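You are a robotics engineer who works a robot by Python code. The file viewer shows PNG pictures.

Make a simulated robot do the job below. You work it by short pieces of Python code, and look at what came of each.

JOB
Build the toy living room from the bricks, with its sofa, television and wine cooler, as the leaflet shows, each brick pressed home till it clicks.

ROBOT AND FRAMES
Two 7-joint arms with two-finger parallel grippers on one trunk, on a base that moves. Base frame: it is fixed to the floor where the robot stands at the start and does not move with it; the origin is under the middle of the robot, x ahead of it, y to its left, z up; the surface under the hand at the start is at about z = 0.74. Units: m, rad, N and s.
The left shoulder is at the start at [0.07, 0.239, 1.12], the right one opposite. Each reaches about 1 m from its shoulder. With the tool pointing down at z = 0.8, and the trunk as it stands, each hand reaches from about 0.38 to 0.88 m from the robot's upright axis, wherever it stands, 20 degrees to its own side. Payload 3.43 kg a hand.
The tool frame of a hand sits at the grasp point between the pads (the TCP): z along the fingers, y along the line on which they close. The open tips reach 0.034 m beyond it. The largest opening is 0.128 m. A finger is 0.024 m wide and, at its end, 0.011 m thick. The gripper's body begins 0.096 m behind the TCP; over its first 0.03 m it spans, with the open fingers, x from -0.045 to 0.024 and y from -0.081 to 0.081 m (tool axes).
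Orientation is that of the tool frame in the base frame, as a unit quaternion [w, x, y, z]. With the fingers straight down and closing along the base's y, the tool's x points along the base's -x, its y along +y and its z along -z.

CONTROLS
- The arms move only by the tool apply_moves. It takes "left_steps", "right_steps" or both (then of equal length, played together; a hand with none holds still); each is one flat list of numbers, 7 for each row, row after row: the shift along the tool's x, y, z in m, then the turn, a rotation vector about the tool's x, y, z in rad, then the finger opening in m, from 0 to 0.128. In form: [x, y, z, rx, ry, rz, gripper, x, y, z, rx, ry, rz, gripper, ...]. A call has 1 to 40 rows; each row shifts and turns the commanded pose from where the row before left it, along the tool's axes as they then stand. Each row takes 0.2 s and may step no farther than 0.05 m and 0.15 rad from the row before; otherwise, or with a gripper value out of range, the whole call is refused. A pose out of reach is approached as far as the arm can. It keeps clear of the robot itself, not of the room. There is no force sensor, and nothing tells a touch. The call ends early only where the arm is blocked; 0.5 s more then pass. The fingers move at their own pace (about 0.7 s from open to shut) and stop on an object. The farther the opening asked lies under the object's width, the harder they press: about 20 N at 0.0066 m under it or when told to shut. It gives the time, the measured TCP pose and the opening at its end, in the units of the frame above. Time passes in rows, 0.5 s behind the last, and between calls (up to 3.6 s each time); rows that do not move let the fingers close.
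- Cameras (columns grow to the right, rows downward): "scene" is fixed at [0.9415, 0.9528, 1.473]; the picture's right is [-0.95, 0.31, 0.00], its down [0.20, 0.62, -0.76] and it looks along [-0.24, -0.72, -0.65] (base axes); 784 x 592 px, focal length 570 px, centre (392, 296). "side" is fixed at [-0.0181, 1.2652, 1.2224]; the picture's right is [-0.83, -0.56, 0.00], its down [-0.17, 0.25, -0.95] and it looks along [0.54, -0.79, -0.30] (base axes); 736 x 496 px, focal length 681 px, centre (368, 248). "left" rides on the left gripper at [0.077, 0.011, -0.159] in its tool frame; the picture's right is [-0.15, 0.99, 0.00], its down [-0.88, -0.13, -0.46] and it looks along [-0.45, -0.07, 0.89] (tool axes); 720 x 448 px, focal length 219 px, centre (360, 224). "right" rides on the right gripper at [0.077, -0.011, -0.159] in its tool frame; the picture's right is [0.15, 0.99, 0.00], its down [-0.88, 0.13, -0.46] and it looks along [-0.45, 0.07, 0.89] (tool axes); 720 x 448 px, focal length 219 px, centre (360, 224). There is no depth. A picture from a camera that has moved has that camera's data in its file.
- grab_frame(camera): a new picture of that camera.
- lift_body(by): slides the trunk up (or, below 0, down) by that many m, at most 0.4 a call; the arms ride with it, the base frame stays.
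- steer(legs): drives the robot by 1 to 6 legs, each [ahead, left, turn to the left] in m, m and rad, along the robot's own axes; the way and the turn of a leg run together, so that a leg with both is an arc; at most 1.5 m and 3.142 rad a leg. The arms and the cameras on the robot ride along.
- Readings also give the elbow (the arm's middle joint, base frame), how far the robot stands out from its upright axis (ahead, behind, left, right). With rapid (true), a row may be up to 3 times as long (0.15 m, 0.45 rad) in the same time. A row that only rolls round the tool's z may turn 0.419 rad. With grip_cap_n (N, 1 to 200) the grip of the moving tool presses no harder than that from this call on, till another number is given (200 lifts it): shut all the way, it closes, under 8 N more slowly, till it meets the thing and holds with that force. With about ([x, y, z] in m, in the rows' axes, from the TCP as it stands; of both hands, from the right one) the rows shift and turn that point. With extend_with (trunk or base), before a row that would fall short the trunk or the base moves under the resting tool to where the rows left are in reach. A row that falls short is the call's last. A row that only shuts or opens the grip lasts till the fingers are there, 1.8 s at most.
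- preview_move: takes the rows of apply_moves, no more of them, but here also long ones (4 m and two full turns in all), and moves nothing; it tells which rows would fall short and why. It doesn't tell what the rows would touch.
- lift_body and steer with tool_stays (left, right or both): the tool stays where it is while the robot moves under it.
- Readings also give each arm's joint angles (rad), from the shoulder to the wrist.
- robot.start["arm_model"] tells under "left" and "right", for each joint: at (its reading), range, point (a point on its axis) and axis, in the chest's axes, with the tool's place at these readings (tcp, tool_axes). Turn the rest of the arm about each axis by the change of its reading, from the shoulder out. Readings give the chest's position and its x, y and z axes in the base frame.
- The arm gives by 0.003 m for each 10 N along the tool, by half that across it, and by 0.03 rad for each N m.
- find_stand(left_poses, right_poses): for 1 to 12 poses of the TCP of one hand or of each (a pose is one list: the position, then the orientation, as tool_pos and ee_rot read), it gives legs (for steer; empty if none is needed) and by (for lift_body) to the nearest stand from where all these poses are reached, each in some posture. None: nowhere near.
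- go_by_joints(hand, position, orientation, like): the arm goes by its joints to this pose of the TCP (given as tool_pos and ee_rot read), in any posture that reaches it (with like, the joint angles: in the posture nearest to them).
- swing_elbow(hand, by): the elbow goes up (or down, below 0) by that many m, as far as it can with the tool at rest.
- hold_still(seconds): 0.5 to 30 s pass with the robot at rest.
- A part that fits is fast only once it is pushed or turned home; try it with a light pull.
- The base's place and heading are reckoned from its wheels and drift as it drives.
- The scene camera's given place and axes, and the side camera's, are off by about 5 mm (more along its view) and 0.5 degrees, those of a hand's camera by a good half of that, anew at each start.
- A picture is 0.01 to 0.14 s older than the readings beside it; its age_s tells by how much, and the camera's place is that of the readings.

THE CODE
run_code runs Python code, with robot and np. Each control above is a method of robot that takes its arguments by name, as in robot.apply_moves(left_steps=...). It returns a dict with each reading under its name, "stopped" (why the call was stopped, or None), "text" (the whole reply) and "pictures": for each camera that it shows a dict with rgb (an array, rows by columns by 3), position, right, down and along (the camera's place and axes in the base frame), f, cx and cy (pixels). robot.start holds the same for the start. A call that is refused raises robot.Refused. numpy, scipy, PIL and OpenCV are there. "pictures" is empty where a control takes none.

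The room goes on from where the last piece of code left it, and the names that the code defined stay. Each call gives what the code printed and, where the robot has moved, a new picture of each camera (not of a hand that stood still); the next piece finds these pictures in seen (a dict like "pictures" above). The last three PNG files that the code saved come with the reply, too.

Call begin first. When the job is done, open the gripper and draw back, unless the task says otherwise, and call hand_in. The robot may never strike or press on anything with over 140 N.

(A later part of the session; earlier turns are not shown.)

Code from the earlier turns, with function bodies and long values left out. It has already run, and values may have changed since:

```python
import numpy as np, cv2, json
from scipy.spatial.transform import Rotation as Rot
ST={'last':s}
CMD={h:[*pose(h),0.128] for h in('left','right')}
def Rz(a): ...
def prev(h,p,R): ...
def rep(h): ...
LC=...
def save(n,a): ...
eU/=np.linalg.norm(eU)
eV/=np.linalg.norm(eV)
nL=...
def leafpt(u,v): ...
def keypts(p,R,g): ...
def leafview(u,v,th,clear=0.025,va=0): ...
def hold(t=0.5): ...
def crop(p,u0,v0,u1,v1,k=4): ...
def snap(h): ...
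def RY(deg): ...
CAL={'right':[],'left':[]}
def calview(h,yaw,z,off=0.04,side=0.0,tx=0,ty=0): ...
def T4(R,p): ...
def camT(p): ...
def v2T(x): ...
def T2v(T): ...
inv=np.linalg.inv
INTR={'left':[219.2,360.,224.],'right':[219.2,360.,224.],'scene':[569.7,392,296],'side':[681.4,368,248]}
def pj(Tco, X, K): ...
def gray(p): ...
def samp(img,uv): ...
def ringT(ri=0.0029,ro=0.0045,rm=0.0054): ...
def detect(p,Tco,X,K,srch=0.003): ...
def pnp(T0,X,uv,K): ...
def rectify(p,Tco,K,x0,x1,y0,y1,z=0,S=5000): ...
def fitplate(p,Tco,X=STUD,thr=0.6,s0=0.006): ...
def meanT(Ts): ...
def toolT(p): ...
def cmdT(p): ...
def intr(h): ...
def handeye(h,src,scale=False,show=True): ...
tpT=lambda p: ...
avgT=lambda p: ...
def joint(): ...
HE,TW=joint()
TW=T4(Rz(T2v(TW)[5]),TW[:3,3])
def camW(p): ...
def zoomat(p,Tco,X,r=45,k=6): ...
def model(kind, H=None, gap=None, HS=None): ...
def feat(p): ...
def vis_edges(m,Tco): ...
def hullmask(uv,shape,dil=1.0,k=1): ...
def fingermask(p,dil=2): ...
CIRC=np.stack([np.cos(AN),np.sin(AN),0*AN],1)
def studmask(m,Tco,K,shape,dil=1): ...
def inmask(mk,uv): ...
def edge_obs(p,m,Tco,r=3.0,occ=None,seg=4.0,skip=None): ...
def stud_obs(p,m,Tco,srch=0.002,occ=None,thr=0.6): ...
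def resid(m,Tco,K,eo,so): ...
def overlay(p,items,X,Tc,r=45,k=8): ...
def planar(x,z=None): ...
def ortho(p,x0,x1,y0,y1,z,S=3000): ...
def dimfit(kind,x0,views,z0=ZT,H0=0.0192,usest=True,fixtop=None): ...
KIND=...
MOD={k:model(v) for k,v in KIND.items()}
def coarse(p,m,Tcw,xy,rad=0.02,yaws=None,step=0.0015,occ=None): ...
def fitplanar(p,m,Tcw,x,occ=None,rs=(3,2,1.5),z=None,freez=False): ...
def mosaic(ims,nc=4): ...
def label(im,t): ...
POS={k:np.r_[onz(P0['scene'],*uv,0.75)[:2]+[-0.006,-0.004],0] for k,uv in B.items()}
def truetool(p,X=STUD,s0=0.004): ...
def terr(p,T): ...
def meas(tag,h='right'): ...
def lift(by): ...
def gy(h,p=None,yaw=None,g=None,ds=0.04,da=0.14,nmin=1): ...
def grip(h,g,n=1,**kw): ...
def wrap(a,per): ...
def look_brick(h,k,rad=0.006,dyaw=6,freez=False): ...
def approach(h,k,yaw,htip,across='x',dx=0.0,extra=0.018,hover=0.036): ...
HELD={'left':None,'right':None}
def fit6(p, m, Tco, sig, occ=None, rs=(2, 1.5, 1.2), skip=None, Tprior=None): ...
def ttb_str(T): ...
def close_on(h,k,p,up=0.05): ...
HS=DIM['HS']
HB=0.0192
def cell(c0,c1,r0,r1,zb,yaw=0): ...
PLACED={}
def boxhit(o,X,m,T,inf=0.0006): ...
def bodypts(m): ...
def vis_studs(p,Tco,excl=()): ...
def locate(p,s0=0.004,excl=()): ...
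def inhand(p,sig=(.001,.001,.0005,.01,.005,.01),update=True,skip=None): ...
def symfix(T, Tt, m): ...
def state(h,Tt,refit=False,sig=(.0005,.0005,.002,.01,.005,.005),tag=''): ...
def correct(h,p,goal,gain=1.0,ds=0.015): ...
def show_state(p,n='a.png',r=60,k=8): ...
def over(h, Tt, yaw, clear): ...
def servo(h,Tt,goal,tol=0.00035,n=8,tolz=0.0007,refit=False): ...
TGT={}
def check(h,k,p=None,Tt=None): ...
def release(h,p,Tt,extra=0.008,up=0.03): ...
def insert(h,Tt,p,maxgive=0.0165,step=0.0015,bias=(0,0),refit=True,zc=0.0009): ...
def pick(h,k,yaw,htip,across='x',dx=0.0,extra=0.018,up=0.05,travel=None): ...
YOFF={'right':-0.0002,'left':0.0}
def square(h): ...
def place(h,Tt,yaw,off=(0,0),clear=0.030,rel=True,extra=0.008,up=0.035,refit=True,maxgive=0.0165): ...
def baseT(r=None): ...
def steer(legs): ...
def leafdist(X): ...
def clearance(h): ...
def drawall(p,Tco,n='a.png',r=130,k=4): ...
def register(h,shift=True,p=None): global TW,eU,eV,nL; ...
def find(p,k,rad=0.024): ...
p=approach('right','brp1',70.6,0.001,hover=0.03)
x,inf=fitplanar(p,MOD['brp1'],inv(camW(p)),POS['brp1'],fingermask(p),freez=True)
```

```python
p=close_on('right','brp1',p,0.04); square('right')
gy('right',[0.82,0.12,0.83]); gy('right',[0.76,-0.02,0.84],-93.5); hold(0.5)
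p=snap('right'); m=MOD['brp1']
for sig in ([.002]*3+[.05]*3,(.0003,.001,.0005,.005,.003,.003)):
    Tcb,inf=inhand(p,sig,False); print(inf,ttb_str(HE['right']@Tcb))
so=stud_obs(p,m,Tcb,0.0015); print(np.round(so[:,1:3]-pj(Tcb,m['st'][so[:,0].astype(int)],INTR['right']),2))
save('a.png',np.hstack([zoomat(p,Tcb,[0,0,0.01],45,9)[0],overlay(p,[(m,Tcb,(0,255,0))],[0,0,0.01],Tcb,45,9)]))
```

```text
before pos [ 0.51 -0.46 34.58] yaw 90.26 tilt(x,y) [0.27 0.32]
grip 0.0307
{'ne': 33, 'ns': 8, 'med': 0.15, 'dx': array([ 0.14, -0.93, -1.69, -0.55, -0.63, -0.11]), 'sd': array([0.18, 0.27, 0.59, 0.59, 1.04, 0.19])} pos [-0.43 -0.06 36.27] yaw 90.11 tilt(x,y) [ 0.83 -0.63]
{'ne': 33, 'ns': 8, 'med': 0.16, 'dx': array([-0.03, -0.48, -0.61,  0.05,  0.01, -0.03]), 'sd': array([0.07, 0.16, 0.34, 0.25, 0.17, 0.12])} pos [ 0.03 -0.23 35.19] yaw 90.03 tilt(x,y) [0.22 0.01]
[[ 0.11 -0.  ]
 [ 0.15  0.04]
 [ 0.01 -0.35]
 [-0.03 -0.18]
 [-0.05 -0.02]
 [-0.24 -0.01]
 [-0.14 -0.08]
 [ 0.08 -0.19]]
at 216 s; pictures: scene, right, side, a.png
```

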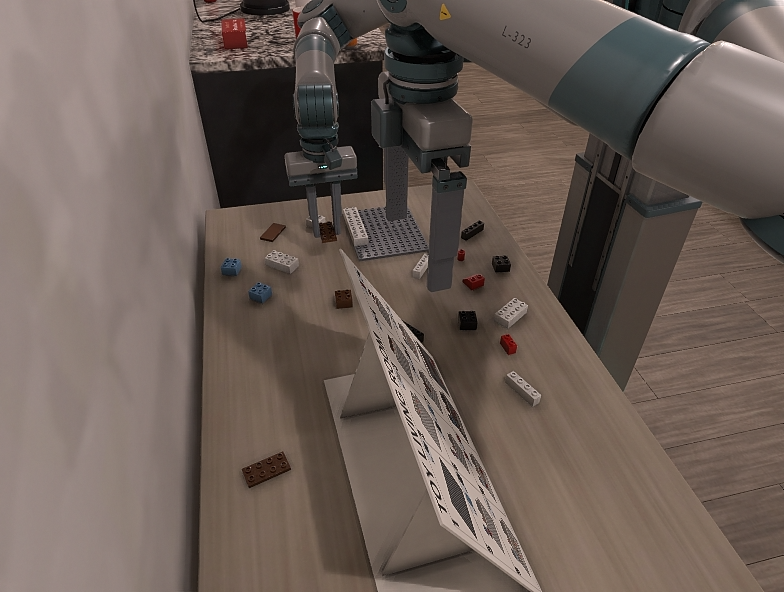

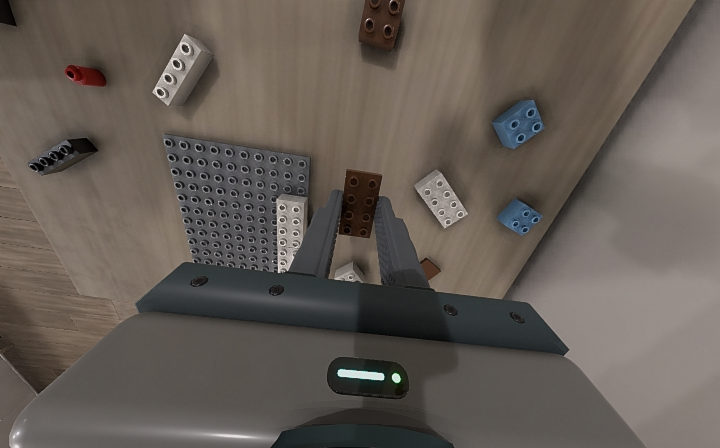

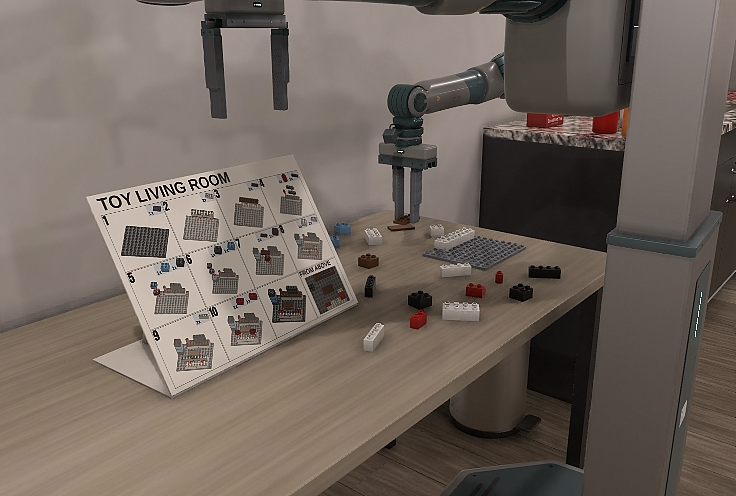

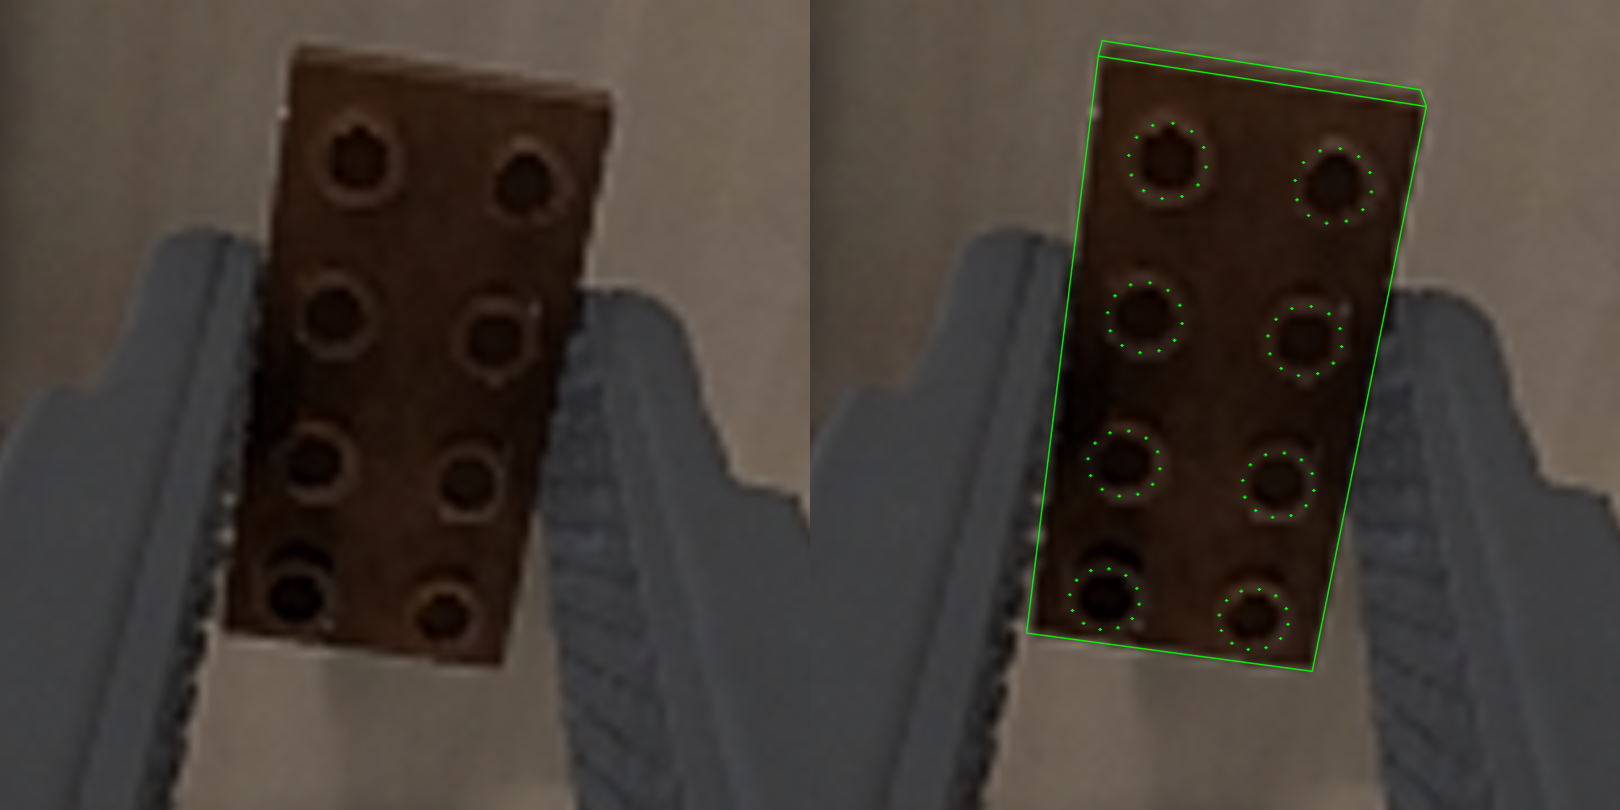

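```python
GAM=[1.0]
def feat(p):
    key='feat%g'%GAM[0]
    if key not in p:
        g_=GAM[0]; f=100/g_*((p['rgb'].astype(np.float32)+1)/100)**g_*0.6; g=f.mean(2,keepdims=True); p[key]=(g+1.5*(f-g)).astype(np.float32)
    return p[key]
def seen_in(k,V):
    out=[]
    for p in V:
        Tc=p['Tco']@inv(TW); X=np.r_[POS[k][:2],0.75]; c=pj(Tc,np.r_[X+CIRC*0.03,X[None]],INTR[p['h']])
        if 'fm' not in p:p['fm']=fingermask(p)
        if (Tc@np.r_[X,1])[2]>0.05 and not inmask(p['fm'],c).any(): out.append(p)
    return out
V=CAL['left']+CAL['right']
for g_ in(0.5,1.0,1.6):
    GAM[0]=g_; print('gamma',g_)
    for k in('k14b','br22','w22','tile'):
        vs=seen_in(k,V)[:14]; print(k,len(vs),end=' '); dimfit(KIND[k],POS[k],vs,H0=MOD[k]['H'])
GAM[0]=1.0
```

```text
gamma 0.5
k14b 7 ('brick', 1, 4) [ 0.4255 -0.0179] 117.58121703454827 z0,H,HS,gap [740.4898  18.8249   4.1158   0.9004] top 763.4305097147577 449 0.15086716994159172
br22 2 ('brick', 2, 2) [0.7637 0.1282] 80.71805572089445 z0,H,HS,gap [739.9241  18.8019   4.3512   0.6131] top 763.0771699503175 149 0.11458378404112596
w22 6 ('brick', 2, 2) [ 0.7568 -0.1595] 37.89047389078685 z0,H,HS,gap [740.278   18.788    4.1255   0.4035] top 763.1915666562688 286 0.1115258859623478
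tile 6 ('tile', 2, 4) [ 0.8576 -0.1546] 142.89186768686798 z0,H,HS,gap [739.9239   5.558    4.5      0.4364] top 749.9818890485083 361 0.10438466254801367
gamma 1.0
k14b 7 ('brick', 1, 4) [ 0.4254 -0.0179] 117.55552838372053 z0,H,HS,gap [740.3843  18.8689   4.1058   0.8129] top 763.3590214541512 443 0.1415932541742113
br22 2 ('brick', 2, 2) [0.7637 0.1282] 80.70468653200267 z0,H,HS,gap [739.887   18.8559   4.3257   0.5859] top 763.0686029373176 147 0.09042173974825715
w22 6 ('brick', 2, 2) [ 0.7568 -0.1595] 37.92931064952687 z0,H,HS,gap [740.2803  18.7576   4.14     0.4376] top 763.1779164908969 285 0.11375912680889445
tile 6 ('tile', 2, 4) [ 0.8576 -0.1546] 142.901616906976 z0,H,HS,gap [739.8321   5.6782   4.4956   0.4229] top 750.0058465599888 361 0.10099577746858235
gamma 1.6
k14b 7 ('brick', 1, 4) [ 0.4253 -0.0178] 117.52627316832493 z0,H,HS,gap [740.1875  18.9489   4.0965   0.7308] top 763.2328811698058 388 0.1254544855760278
br22 2 ('brick', 2, 2) [0.7638 0.1283] 80.71832666336226 z0,H,HS,gap [739.8302  18.8377   4.3207   0.5287] top 762.9884797572333 140 0.07737710661167191
w22 6 ('brick', 2, 2) [ 0.7568 -0.1595] 37.93683860115582 z0,H,HS,gap [740.2763  18.7248   4.1548   0.4724] top 763.1559467632292 286 0.1136816385931613
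tile 6 ('tile', 2, 4) [ 0.8576 -0.1546] 142.90599066693676 z0,H,HS,gap [739.7468   5.7661   4.6284   0.3883] top 750.1412661049499 362 0.09375065706251703
at 216 s; pictures: none, as the robot has not moved
```

```python
GAM[0]=1.2
for k in KIND:
    gap={'k':0.0008,'w':0.0004}.get(k[0],0.00055); MOD[k]=model(KIND[k],gap=gap,HS=0.0042)
def state(h,Tt,refit=False,sig=(.0005,.001,.002,.02,.005,.005),tag='',setref=False):
    p=snap(h); Tco=locate(p); H_=HELD[h]; m=MOD[H_['k']]
    Tcb=inv(HE[h])@H_['T']; sl=np.zeros(6)
    if refit:
        cur,inf=inhand(p,sig,update=False)
        if setref or 'ref' not in H_: H_['ref']=cur
        D=inv(H_['ref'])@cur; sl=T2v(D); Tcb=Tcb@D
    p['slip']=sl
    Tpb=inv(Tco)@Tcb; Tt=symfix(Tpb,Tt,m)
    e=Tpb[:3,3]-Tt[:3,3]; rv=np.degrees(Rot.from_matrix(Tpb[:3,:3]@Tt[:3,:3].T).as_rotvec())
    Tw=camW(p)@Tco; tz=(TW@inv(Tco)@inv(HE[h]))[2,3]
    p.update(Tpb=Tpb,Tcb=Tcb,e_=e,rv=rv,Tt=Tt,Tw=Tw,give=tz-p['cp'][2],tz=tz)
    print(tag,'err',np.round(e*1000,2),'rot',np.round(rv,1),'n',p['n'],'give %.1f'%(p['give']*1000),'plate',np.round((Tw[:2,3]-TW[:2,3])*1000,1),*(('slip',np.round(sl[:3]*1000,1),np.round(np.degrees(sl[3:]),1)) if refit else ()))
    return p
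def insert(h,Tt,p,maxgive=0.0165,step=0.0015,bias=(0,0),refit=True,zc=0.0009):
    if refit: p=state(h,Tt,True,tag='ref',setref=True)
    g0=p['give']
    for i in range(24):
        z=p['e_'][2]; gv=p['give']-g0; tz=p['tz']
        d=-TW[:3,:3]@np.r_[p['e_'][:2]-bias,0]*(0.5 if z>0.0042 and gv<0.0015 else 0)
        gy(h,CMD[h][0]+d+[0,0,-(step if gv<0.002 else 0.002)]); p=state(h,Tt,refit,tag='down')
        z1=p['e_'][2]; gv1=p['give']-g0
        if z1<zc or (gv>0.002 and z-z1>0.002 and z1<0.0016): print('CLICK'); return p,True
        if z1>0.0042 and gv1>0.004: print('sits on top'); return p,False
        if gv1>maxgive: print('max give'); return p,False
        if refit and (p['slip'][2]>0.002 or abs(p['slip'][3:5]).max()>0.04): print('slip'); return p,False
    return p,False
for sig in ([.002]*3+[.05]*3,(.0003,.001,.0004,.005,.003,.003)):
    Tcb,inf=inhand(p,sig,sig[0]<.001); print(inf,ttb_str(HE['right']@Tcb))
TGT['brp1']=cell(7,10,0,1,HB)
p,ok=place('right',TGT['brp1'],-90,clear=0.014)
```

```text
{'ne': 32, 'ns': 8, 'med': 0.1, 'dx': array([ 0.11, -0.53, -0.69, -0.33, -0.53, -0.06]), 'sd': array([0.16, 0.26, 0.54, 0.52, 0.89, 0.18])} pos [-0.02 -0.09 35.27] yaw 90.06 tilt(x,y) [ 0.6  -0.53]
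{'ne': 33, 'ns': 8, 'med': 0.09, 'dx': array([ 0.  , -0.29, -0.16,  0.  , -0.01, -0.02]), 'sd': array([0.07, 0.14, 0.3 , 0.24, 0.17, 0.12])} pos [ 0.22 -0.2  34.75] yaw 90.02 tilt(x,y) [ 0.27 -0.01]
servo err [-1.37 -1.75 15.03] rot [-0.5  0.4  0.2] n 96 give 1.0 plate [ 0.3 -0.8]
servo err [-0.99  0.04  5.53] rot [-0.5  0.4 -0.3] n 96 give 0.4 plate [ 0.4 -0.2]
servo err [-1.    0.4   5.85] rot [-0.5  0.4 -0.3] n 96 give 0.0 plate [ 0.5 -0.2]
servo err [ 0.8  -0.04  7.15] rot [-0.5  0.5  0.2] n 96 give 1.0 plate [-0.2  0.5]
servo err [ 0.7  -0.47  6.68] rot [-0.5  0.5  0.2] n 96 give 1.4 plate [ 0.  -0.4]
servo err [ 0.57 -0.23  6.01] rot [-0.5  0.5  0.2] n 96 give 1.2 plate [ 0.4 -0.1]
servo err [-0.47  0.45  6.12] rot [-0.5  0.5 -0.3] n 96 give 1.2 plate [-0.2  0. ]
servo err [-0.48  0.49  6.12] rot [-0.5  0.6 -0.3] n 96 give 1.1 plate [-0.2 -0. ]
servo end err [-0.75  0.07  6.4 ] rot [-0.6  0.2  0.1] n 95 give 1.3 plate [-0.  -0.7]
ref err [-0.75  0.07  6.4 ] rot [-0.6  0.2  0.1] n 95 give 1.3 plate [-0.  -0.7] slip [ 0. -0.  0.] [-0.  0. -0.]
down err [-0.23  0.17  5.17] rot [-0.5  0.1  0.2] n 95 give 1.3 plate [ 0.2 -0.3] slip [0.  0.1 0.2] [0.1 0.  0. ]
down err [ 0.22 -0.06  3.53] rot [-0.6  0.1  0.2] n 95 give 1.4 plate [ 0.2 -0.6] slip [0. 0. 0.] [-0.  0.  0.]
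down err [ 0.28 -0.1   3.48] rot [-0.5  0.2  0.1] n 96 give 2.8 plate [ 0.2 -0.6] slip [ 0.1 -0.   0.1] [ 0.1  0.  -0. ]
down err [ 0.21 -0.04  3.35] rot [-0.6  0.1  0.1] n 96 give 4.2 plate [ 0.2 -0.6] slip [0. 0. 0.] [0. 0. 0.]
down err [0.23 0.02 3.21] rot [-0.5  0.2  0.1] n 96 give 5.8 plate [ 0.3 -0.6] slip [0.  0.1 0.3] [ 0.1  0.  -0. ]
down err [ 0.23 -0.07  2.78] rot [-0.6  0.3  0.1] n 96 give 7.5 plate [ 0.3 -0.6] slip [0.  0.  0.1] [ 0.1  0.  -0. ]
down err [ 0.19 -0.23  0.19] rot [-0.8  0.1  0. ] n 95 give 7.1 plate [ 0.2 -1. ] slip [-0.  -0.1 -0. ] [ 0.  0. -0.]
CLICK
unloaded err [ 0.21 -0.16  0.32] rot [-0.8  0.1  0. ] n 95 give 1.5 plate [ 0.1 -0.9] slip [ 0.1 -0.   0.1] [ 0.  0. -0.]
check brp1 {'ne': 46, 'ns': 8, 'med': 0.11, 'dx': array([ 0.11,  0.09,  0.45, -0.33, -0.18,  0.04]), 'sd': array([0.11, 0.21, 0.55, 0.41, 0.49, 0.13])}
at 229 s; pictures: scene, right, side, a.png, b.png
```

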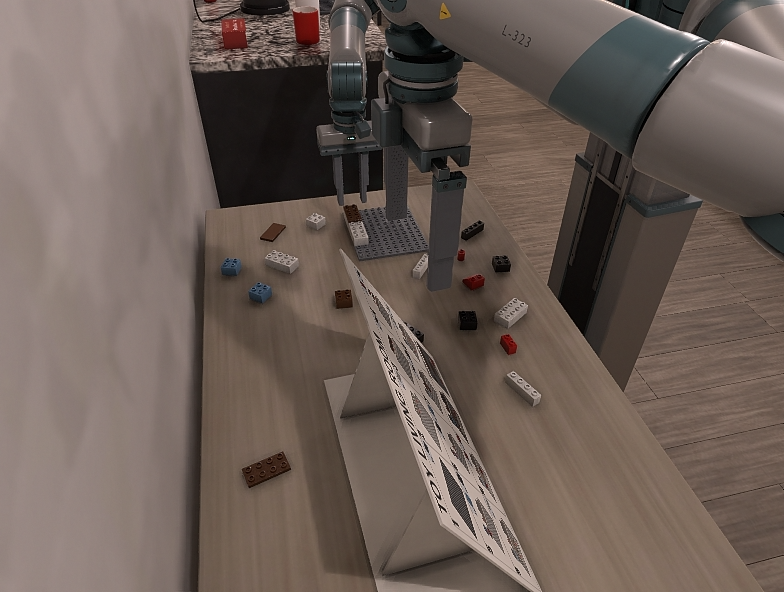

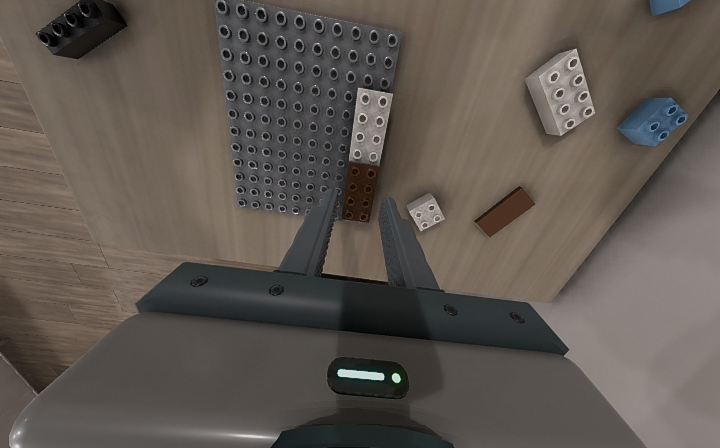

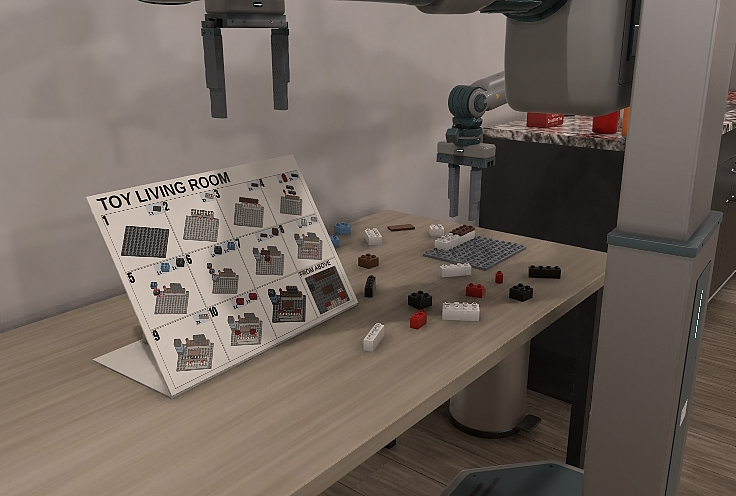

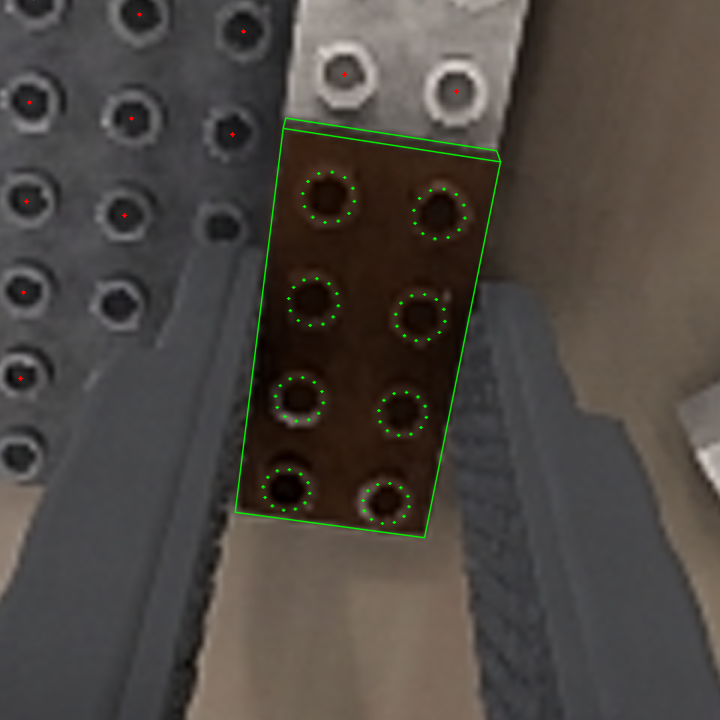

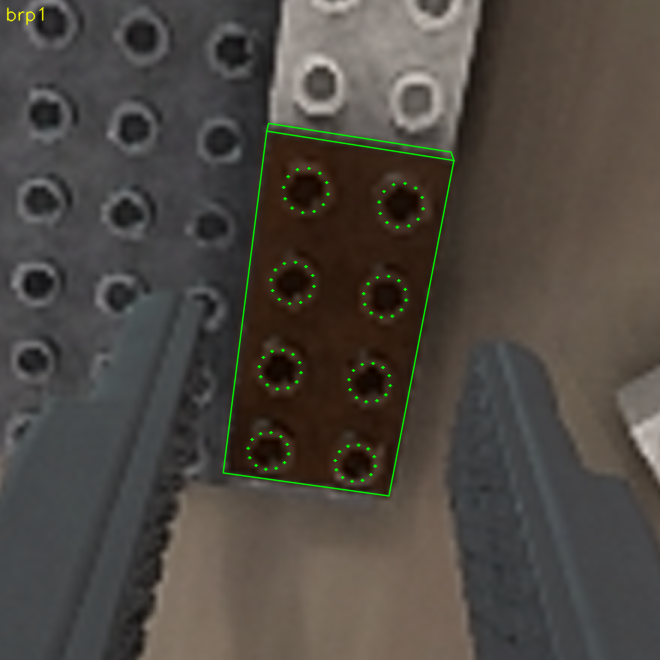

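```python
gy('right',[0.7,-0.2,0.9])
gy('left',[0.93,0.46,1.11],0,0.1); hold(0.5); clearance('left'); p=snap('left')
POS['brp2']=np.array([0.962,0.455,0]); im=find(p,'brp2',0.03); save('a.png',im)
save('b.png',ortho(p,0.75,1.15,0.2,0.7,0.74,2000))
print(ST['last']['left_joint angles'])
print(leafdist([0.81,0.5,1.005]),LC)
```

```text
left elbow [0.6771 0.6818 1.2965] clear {'upper': 0.259, 'fore': 0.258, 'hand': 0.183, 'pts': 0.127}
brp2 [0.9616 0.4538] 101.0 10.4 {'ne': 13, 'ns': 0, 'med': 0.11}
[1.538, 0.815, -1.395, 1.649, 1.557, -1.726, 0.829]
[0.0019] {'TL': array([0.8201, 0.7328, 1.0055]), 'TR': array([0.8058, 0.3109, 1.0044]), 'BR': array([0.6527, 0.318 , 0.7496]), 'BL': array([0.6676, 0.7379, 0.7477])}
at 232 s; pictures: scene, right, left, side, a.png, b.png
```

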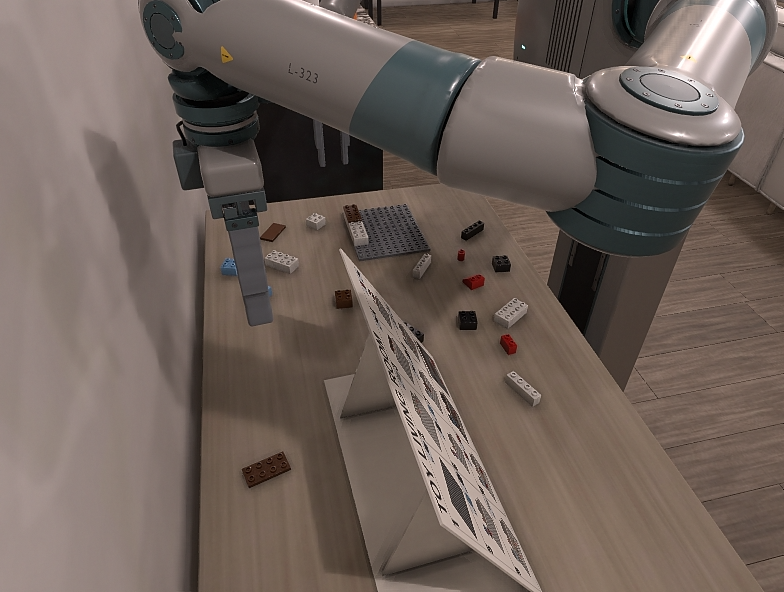

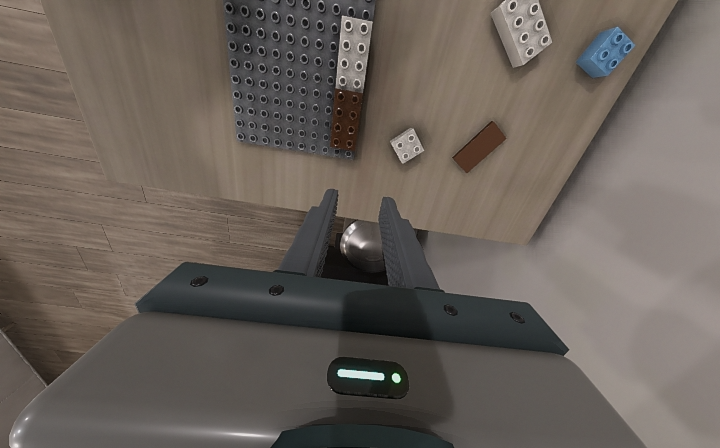

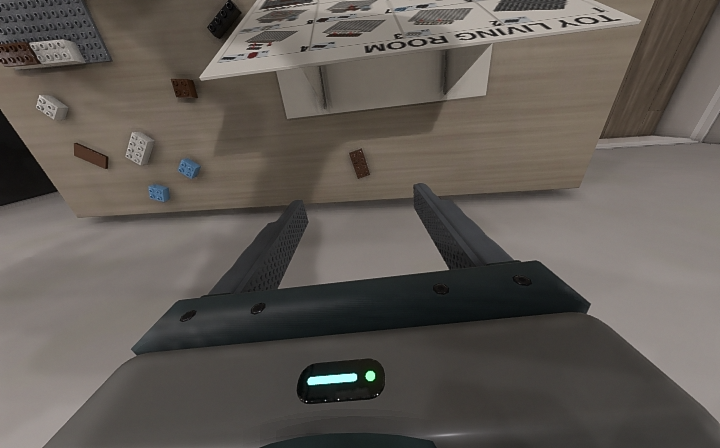

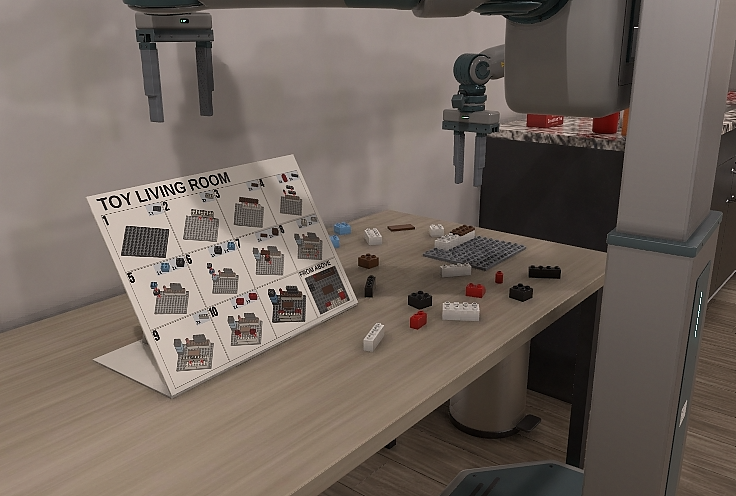

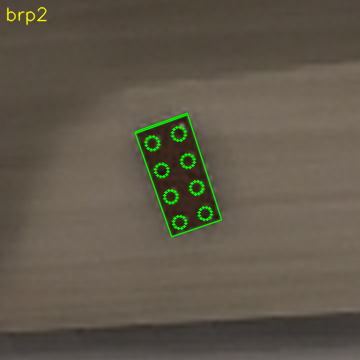

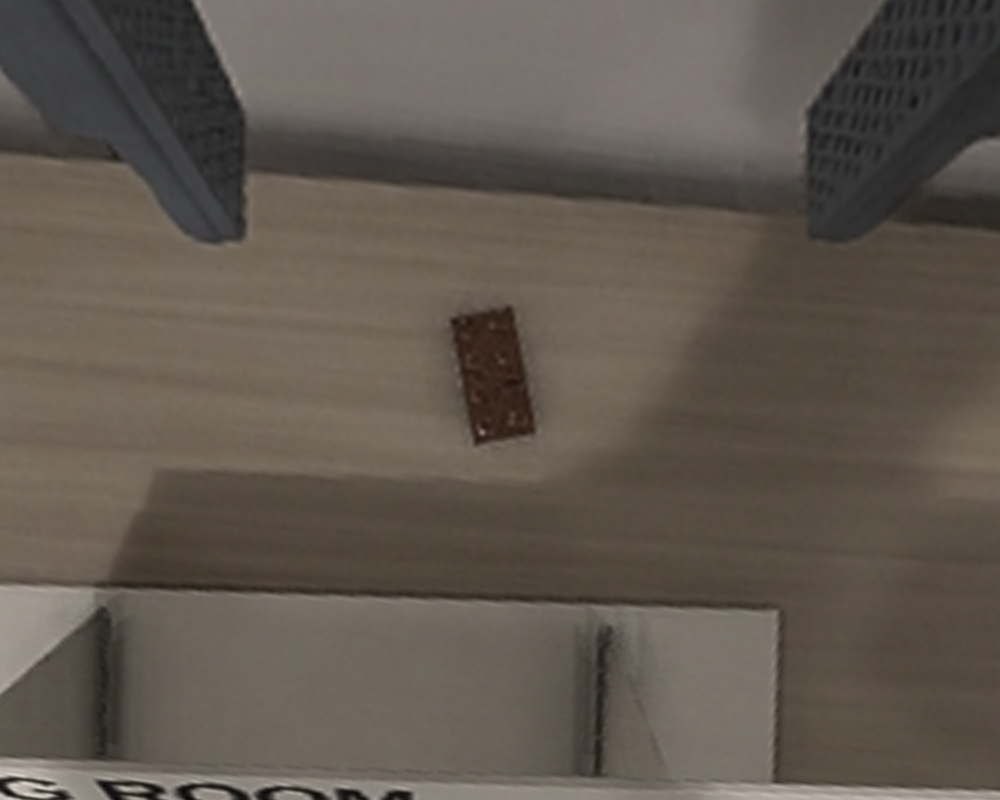

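```python
gy('left',[0.96,0.454,1.0],11,0.05); clearance('left')
lift(0.08); clearance('left')
gy('left',[0.96,0.454,0.95]); clearance('left')
def elbow(h,by):
    r=robot.swing_elbow(hand=h,by=by); ST['last']=r; print(r['stopped'],r[h+'_elbow'],r[h+'_joint angles']); rep(h)
elbow('left',0.12); clearance('left')
for z in(0.9,0.86,0.83,0.81):
    gy('left',[0.961,0.454,z],ds=0.02); c=clearance('left')
    if c<0.035: break
rep('left')
```

```text
left elbow [0.6872 0.6604 1.244 ] clear {'upper': 0.207, 'fore': 0.181, 'hand': 0.121, 'pts': 0.133}
left elbow [0.6877 0.6632 1.3221] clear {'upper': 0.277, 'fore': 0.259, 'hand': 0.174, 'pts': 0.134}
left elbow [0.6821 0.6439 1.2611] clear {'upper': 0.224, 'fore': 0.158, 'hand': 0.098, 'pts': 0.1}
None [0.725, 0.6145, 1.383] [1.613, 0.606, -2.241, 1.407, 1.731, -0.939, 0.92]
left pos [0.9582 0.451  0.9502] err mm [-1.8 -3.   0.2] rot err deg [-0.    0.   -0.33] grip 0.05
left elbow [0.725  0.6145 1.383 ] clear {'upper': 0.324, 'fore': 0.179, 'hand': 0.099, 'pts': 0.101}
left elbow [0.7263 0.6053 1.3391] clear {'upper': 0.281, 'fore': 0.142, 'hand': 0.094, 'pts': 0.058}
left elbow [0.7286 0.5966 1.3077] clear {'upper': 0.25, 'fore': 0.112, 'hand': 0.092, 'pts': 0.034}
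left pos [0.9572 0.4531 0.8615] err mm [-3.8 -0.9  1.5] rot err deg [-0.01  0.11 -0.33] grip 0.05
at 242 s; pictures: scene, right, left, side
```

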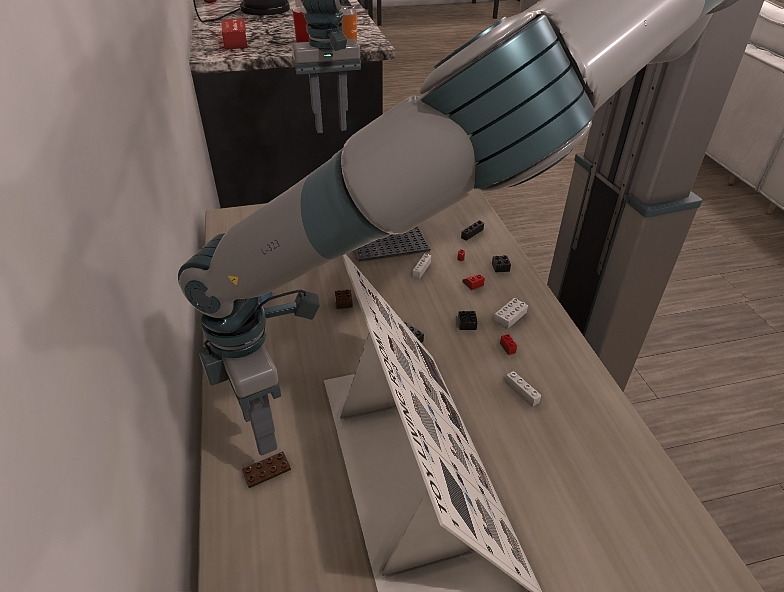

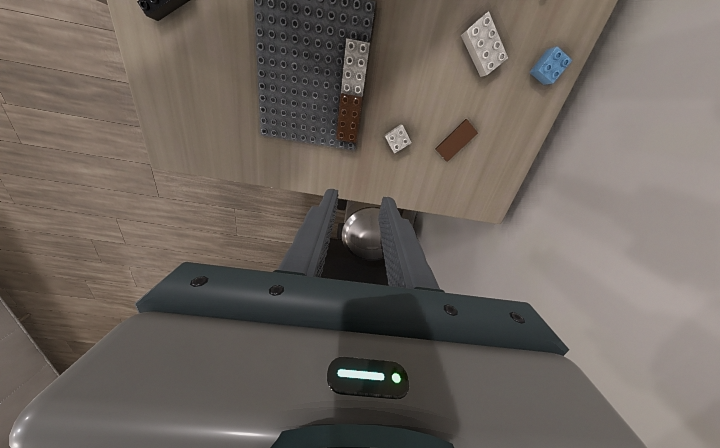

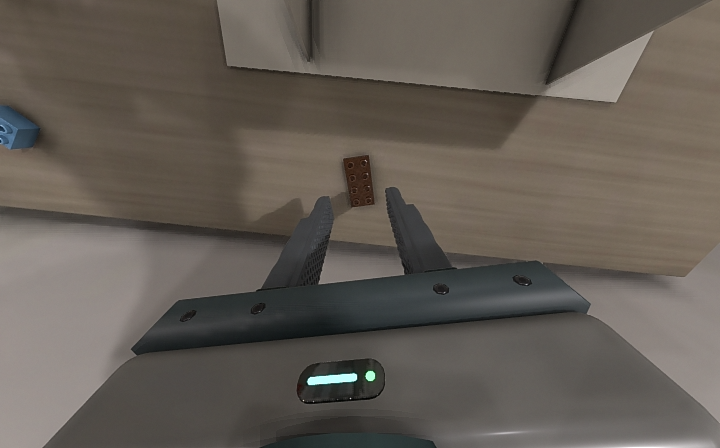

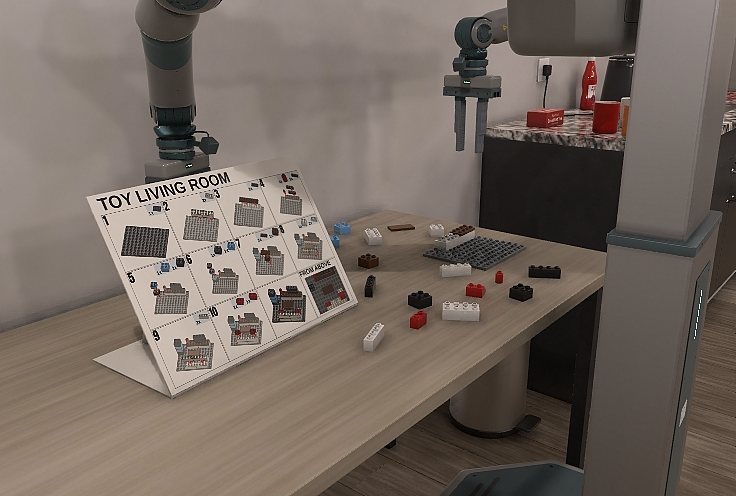

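```python
for z in(0.83,0.81):
    gy('left',[0.963,0.455,z],ds=0.015); c=clearance('left')
p=approach('left','brp2',11,0.0008,hover=0.03); clearance('left'); rep('left')
x,inf=fitplanar(p,MOD['brp2'],inv(camW(p)),POS['brp2'],fingermask(p),freez=True);print(x,inf)
```

```text
left elbow [0.731  0.5844 1.288 ] clear {'upper': 0.23, 'fore': 0.093, 'hand': 0.094, 'pts': 0.039}
left elbow [0.7276 0.5787 1.27  ] clear {'upper': 0.214, 'fore': 0.078, 'hand': 0.094, 'pts': 0.036}
brp2 it 0 d [ 2.7 -0.3 -0.8] dyaw 0.08 {'ne': 46, 'ns': 8, 'med': 0.13}
brp2 it 1 d [ -0.5   0.9 -27.6] dyaw -0.25 {'ne': 47, 'ns': 8, 'med': 0.13}
brp2 it 2 d [ 0.5 -1.1 -1.9] dyaw 0.04 {'ne': 51, 'ns': 8, 'med': 0.12}
brp2 it 3 d [-0.2  0.4 -0.8] dyaw 0.2 {'ne': 49, 'ns': 8, 'med': 0.13}
brp2 it 4 d [-0.9 -0.2  0.2] dyaw 0.12 {'ne': 50, 'ns': 8, 'med': 0.11}
left elbow [0.7253 0.5569 1.2358] clear {'upper': 0.182, 'fore': 0.054, 'hand': 0.098, 'pts': 0.054}
left pos [0.9631 0.4531 0.7754] err mm [-1.  -0.7  2. ] rot err deg [ 0.1   0.13 -0.39] grip 0.05
[ 0.9617  0.453   1.7563 -0.0001] {'ne': 50, 'ns': 8, 'med': 0.1}
at 247 s; pictures: scene, left, side, a.png
```

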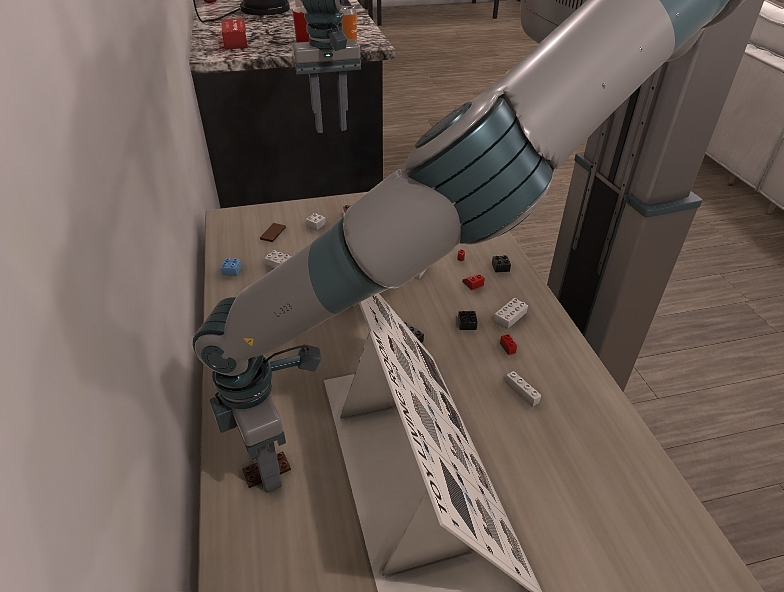

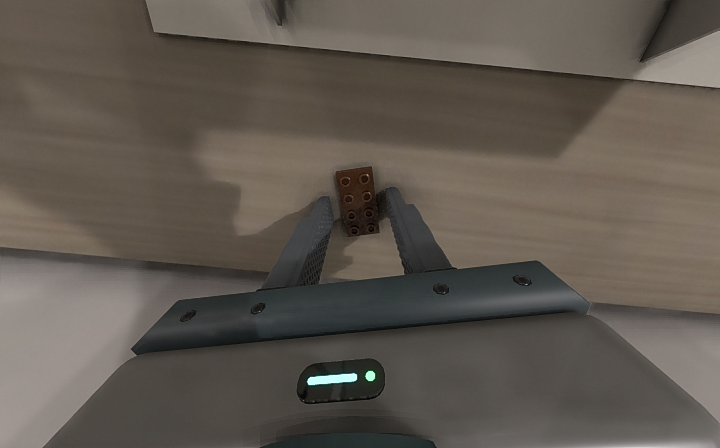

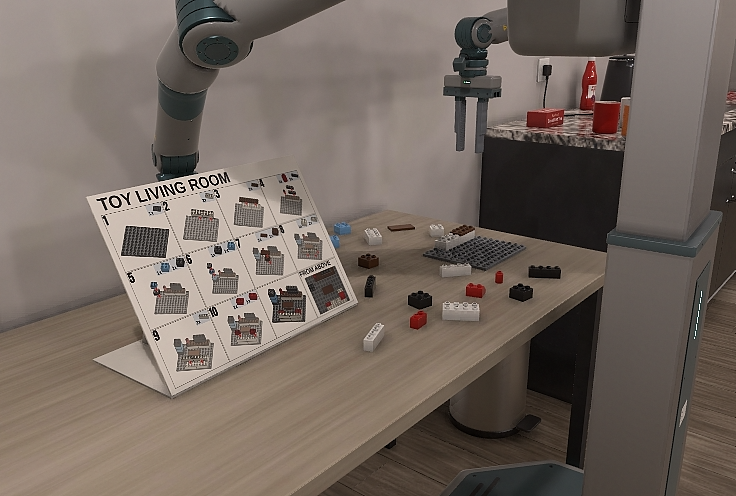

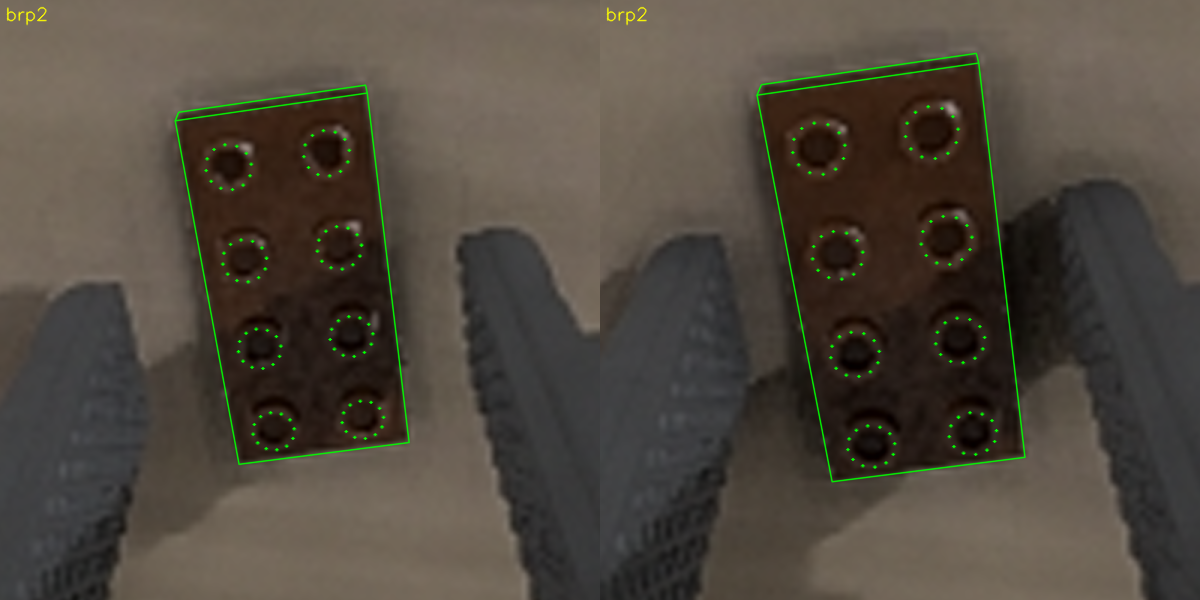

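```python
p=close_on('left','brp2',p,0.04)
for sig in ([.002]*3+[.05]*3,(.001,.001,.0004,.005,.005,.02)):
    Tcb,inf=inhand(p,sig,False); print(inf,ttb_str(HE['left']@Tcb))
gy('left',[0.965,0.454,1.0],ds=0.02); clearance('left')
gy('right',[0.72,-0.36,1.0]); rep('right')
for pt in ([0.94,0.33,1.0],[0.9,0.2,1.0],[0.82,0.1,1.0]):
    gy('left',pt,ds=0.025); clearance('left')
print(ST['last']['text'])
r=prev('left',[0.68,-0.07,0.81],RY(-93.5))
```

```text
before pos [ 0.9  -0.07 34.64] yaw 89.88 tilt(x,y) [0.11 0.11]
grip 0.031
{'ne': 35, 'ns': 8, 'med': 0.12, 'dx': array([-0.33, -0.33, -0.56, -0.46,  0.77, -0.19]), 'sd': array([0.17, 0.25, 0.6 , 0.58, 1.07, 0.19])} pos [ 0.56 -0.4  35.2 ] yaw 90.07 tilt(x,y) [0.57 0.87]
{'ne': 33, 'ns': 8, 'med': 0.14, 'dx': array([-0.2 , -0.16, -0.08, -0.01,  0.03, -0.19]), 'sd': array([0.09, 0.14, 0.32, 0.26, 0.28, 0.19])} pos [ 0.73 -0.27 34.73] yaw 90.07 tilt(x,y) [0.12 0.13]
left elbow [0.713  0.6354 1.3848] clear {'upper': 0.328, 'fore': 0.223, 'hand': 0.124, 'pts': 0.137}
right pos [ 0.717  -0.3613  1.0009] err mm [-3.  -1.3  0.9] rot err deg [ 0.   -0.    0.01] grip 0.0399
left elbow [0.7499 0.5765 1.3916] clear {'upper': 0.327, 'fore': 0.209, 'hand': 0.104, 'pts': 0.115}
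left elbow [0.7796 0.4885 1.3832] clear {'upper': 0.315, 'fore': 0.216, 'hand': 0.117, 'pts': 0.111}
left elbow [0.7902 0.4026 1.3847] clear {'upper': 0.316, 'fore': 0.247, 'hand': 0.179, 'pts': 0.161}
t: 259.4
left_tool_pos: [0.8164, 0.0984, 1.0011]
left_ee_rot: [-0.001, -0.093, 0.996, 0.001]
left_gripper_width: 0.031
left_joint angles: [1.6, 0.106, -2.019, 1.716, 1.534, -1.126, 1.794]
left_elbow: [0.7902, 0.4026, 1.3847]
right_tool_pos: [0.7176, -0.3608, 0.9996]
right_ee_rot: [0.0, 0.728, 0.686, 0.0]
right_gripper_width: 0.0399
right_joint angles: [1.093, 1.464, -1.487, 2.035, -1.803, 1.244, -0.901]
right_elbow: [0.4378, -0.5107, 1.3539]
left joints allow a turn about the tool's z of: [4.712, -1.222]
trunk travel left (down, up): [-0.867, 0.073]
robot x, y, heading: [0.2932, 0.1486, 0.004]
stands out: [0.587, 0.299, 0.321, 0.738]
chest position: [0.2957, 0.1453, 1.3872]
chest axes: [[1.0, 0.0043, -0.0034], [-0.0043, 1.0, 0.0027], [0.0034, -0.0027, 1.0]]
every row is in reach
at 259 s; pictures: scene, right, left, side
```

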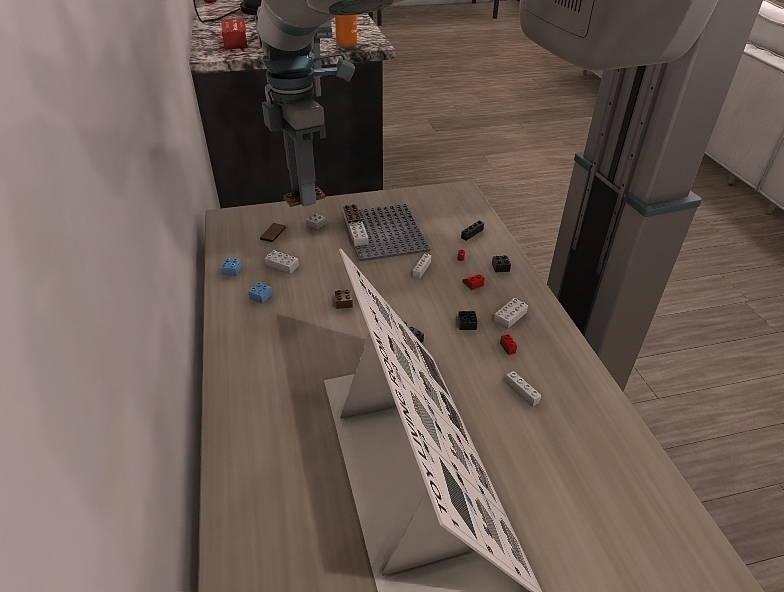

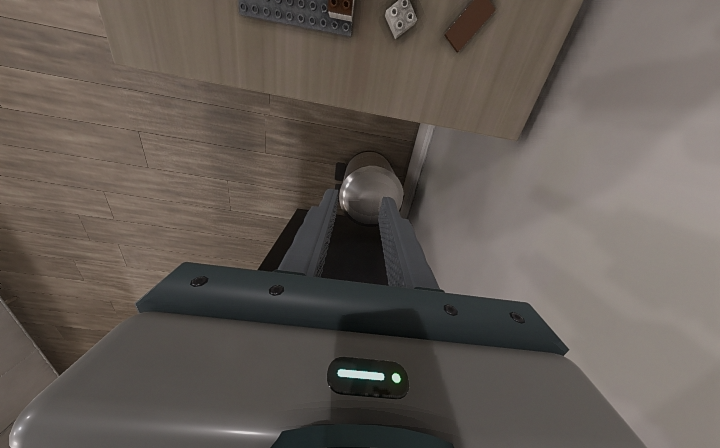

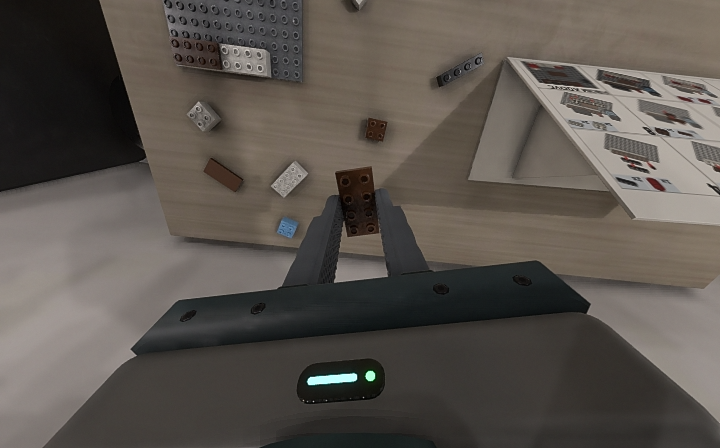

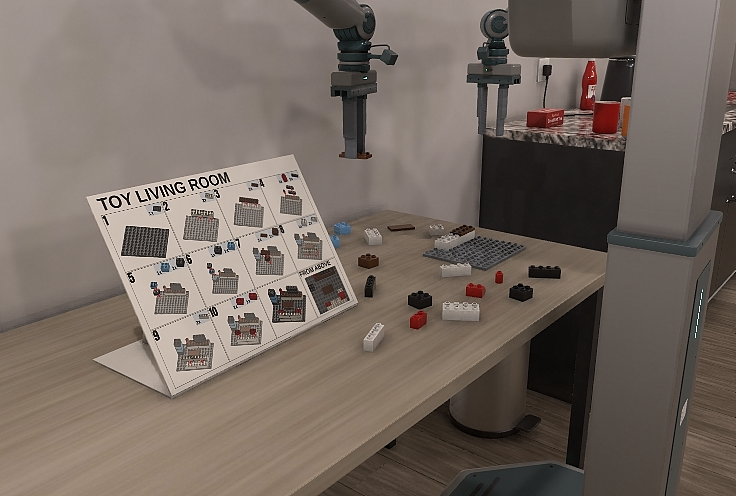

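```python
YOFF['left']=-0.00025; square('left')
gy('left',[0.74,0.0,1.0],-93.5); lift(-0.08); hold(0.5); clearance('left')
p=snap('left'); Tcb,inf=inhand(p,(.0003,.001,.0004,.005,.003,.003)); print(inf,ttb_str(HELD['left']['T']))
TGT['brp2']=cell(3,6,0,1,HB)
p,ok=place('left',TGT['brp2'],-90,off=(0,0.0015),clear=0.017); clearance('left')
```

```text
left elbow [0.7812 0.3046 1.3027] clear {'upper': 0.234, 'fore': 0.22, 'hand': 0.263, 'pts': 0.219}
{'ne': 34, 'ns': 7, 'med': 0.09, 'dx': array([-0.06, -0.21, -0.1 ,  0.05, -0.02, -0.01]), 'sd': array([0.07, 0.13, 0.3 , 0.25, 0.17, 0.11])} pos [ 0.68 -0.31 34.74] yaw 90.01 tilt(x,y) [ 0.06 -0.02]
servo err [-4.    2.48 16.31] rot [-0.2  0.1 -0.3] n 62 give -0.7 plate [ 0.6 -0.3]
servo err [ 0.36  1.84 17.42] rot [-0.1  0.3  0.2] n 66 give -0.3 plate [ 0.4 -1.2]
low err [ 0.25  1.78 10.62] rot [-0.1  0.2  0.2] n 66 give 0.3 plate [ 0.4 -0.9] slip [0. 0. 0.] [-0. -0. -0.]
servo err [ 0.25  1.78 10.63] rot [-0.1  0.2  0.2] n 66 give 0.4 plate [ 0.4 -0.9]
servo err [-0.95  0.29  5.59] rot [-0.1  0.3 -0.3] n 65 give -0.3 plate [ 0.2 -1.3]
servo err [-0.78  0.33  5.96] rot [-0.1  0.3 -0.3] n 65 give -0.5 plate [ 0.2 -1.2]
servo err [0.27 0.62 6.1 ] rot [-0.   0.3  0.2] n 66 give -0.6 plate [ 0.9 -0.3]
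ref err [0.28 0.62 6.11] rot [-0.   0.3  0.2] n 66 give -0.6 plate [ 0.9 -0.3] slip [-0. -0.  0.] [-0.  0.  0.]
down err [ 0.32 -0.1   4.63] rot [-0.3  0.4  0.2] n 67 give -0.2 plate [-0.4 -1.6] slip [-0.  -0.2 -0.4] [-0.3  0.   0. ]
down err [-0.35 -0.54  3.21] rot [-0.4  0.3  0.2] n 67 give -0.0 plate [ 0.  -1.2] slip [-0.  -0.2 -0.4] [-0.4 -0.   0. ]
down err [-0.04 -0.45  2.89] rot [-0.3  0.3 -0.1] n 66 give 1.0 plate [-0.4 -1.4] slip [-0.  -0.2 -0.3] [-0.3  0.   0.1]
down err [-0.02 -0.4   2.88] rot [-0.3  0.3 -0.1] n 68 give 2.4 plate [ 0.1 -0.8] slip [-0.  -0.1 -0.2] [-0.2  0.   0. ]
down err [-0.04 -0.47  2.49] rot [-0.3  0.3 -0.1] n 68 give 4.2 plate [ 0.2 -0.8] slip [-0.  -0.2 -0.4] [-0.3 -0.   0. ]
down err [-0.01 -0.21  2.8 ] rot [-0.1  0.3 -0.1] n 68 give 6.0 plate [ 0.1 -0.8] slip [-0.   0.1  0.1] [-0.1  0.   0. ]
down err [-0.04 -0.29  2.49] rot [-0.1  0.2 -0.1] n 68 give 7.9 plate [ 0.2 -0.8] slip [-0.  -0.  -0.1] [-0.2 -0.  -0. ]
down err [-0.02 -0.25  2.31] rot [ 0.   0.3 -0. ] n 68 give 9.6 plate [ 0.3 -0.9] slip [-0.   0.   0.1] [-0.1  0.   0. ]
down err [-0.12 -0.87 -1.32] rot [-0.8  0.2 -0. ] n 66 give 9.2 plate [-0.2 -1.3] slip [-0.1 -0.6 -1.2] [-0.8 -0.   0. ]
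CLICK
unloaded err [-0.11 -0.86 -1.35] rot [-0.8  0.2 -0. ] n 66 give 1.4 plate [-0.2 -1.3] slip [-0.1 -0.6 -1.2] [-0.8 -0.   0. ]
check brp2 {'ne': 40, 'ns': 8, 'med': 0.13, 'dx': array([-0.04, -0.15,  0.02,  0.  ,  0.03, -0.03]), 'sd': array([0.11, 0.2 , 0.56, 0.43, 0.51, 0.13])}
left elbow [0.7429 0.2425 1.1769] clear {'upper': 0.131, 'fore': 0.141, 'hand': 0.34, 'pts': 0.29}
at 279 s; pictures: scene, right, left, side, a.png, b.png
```

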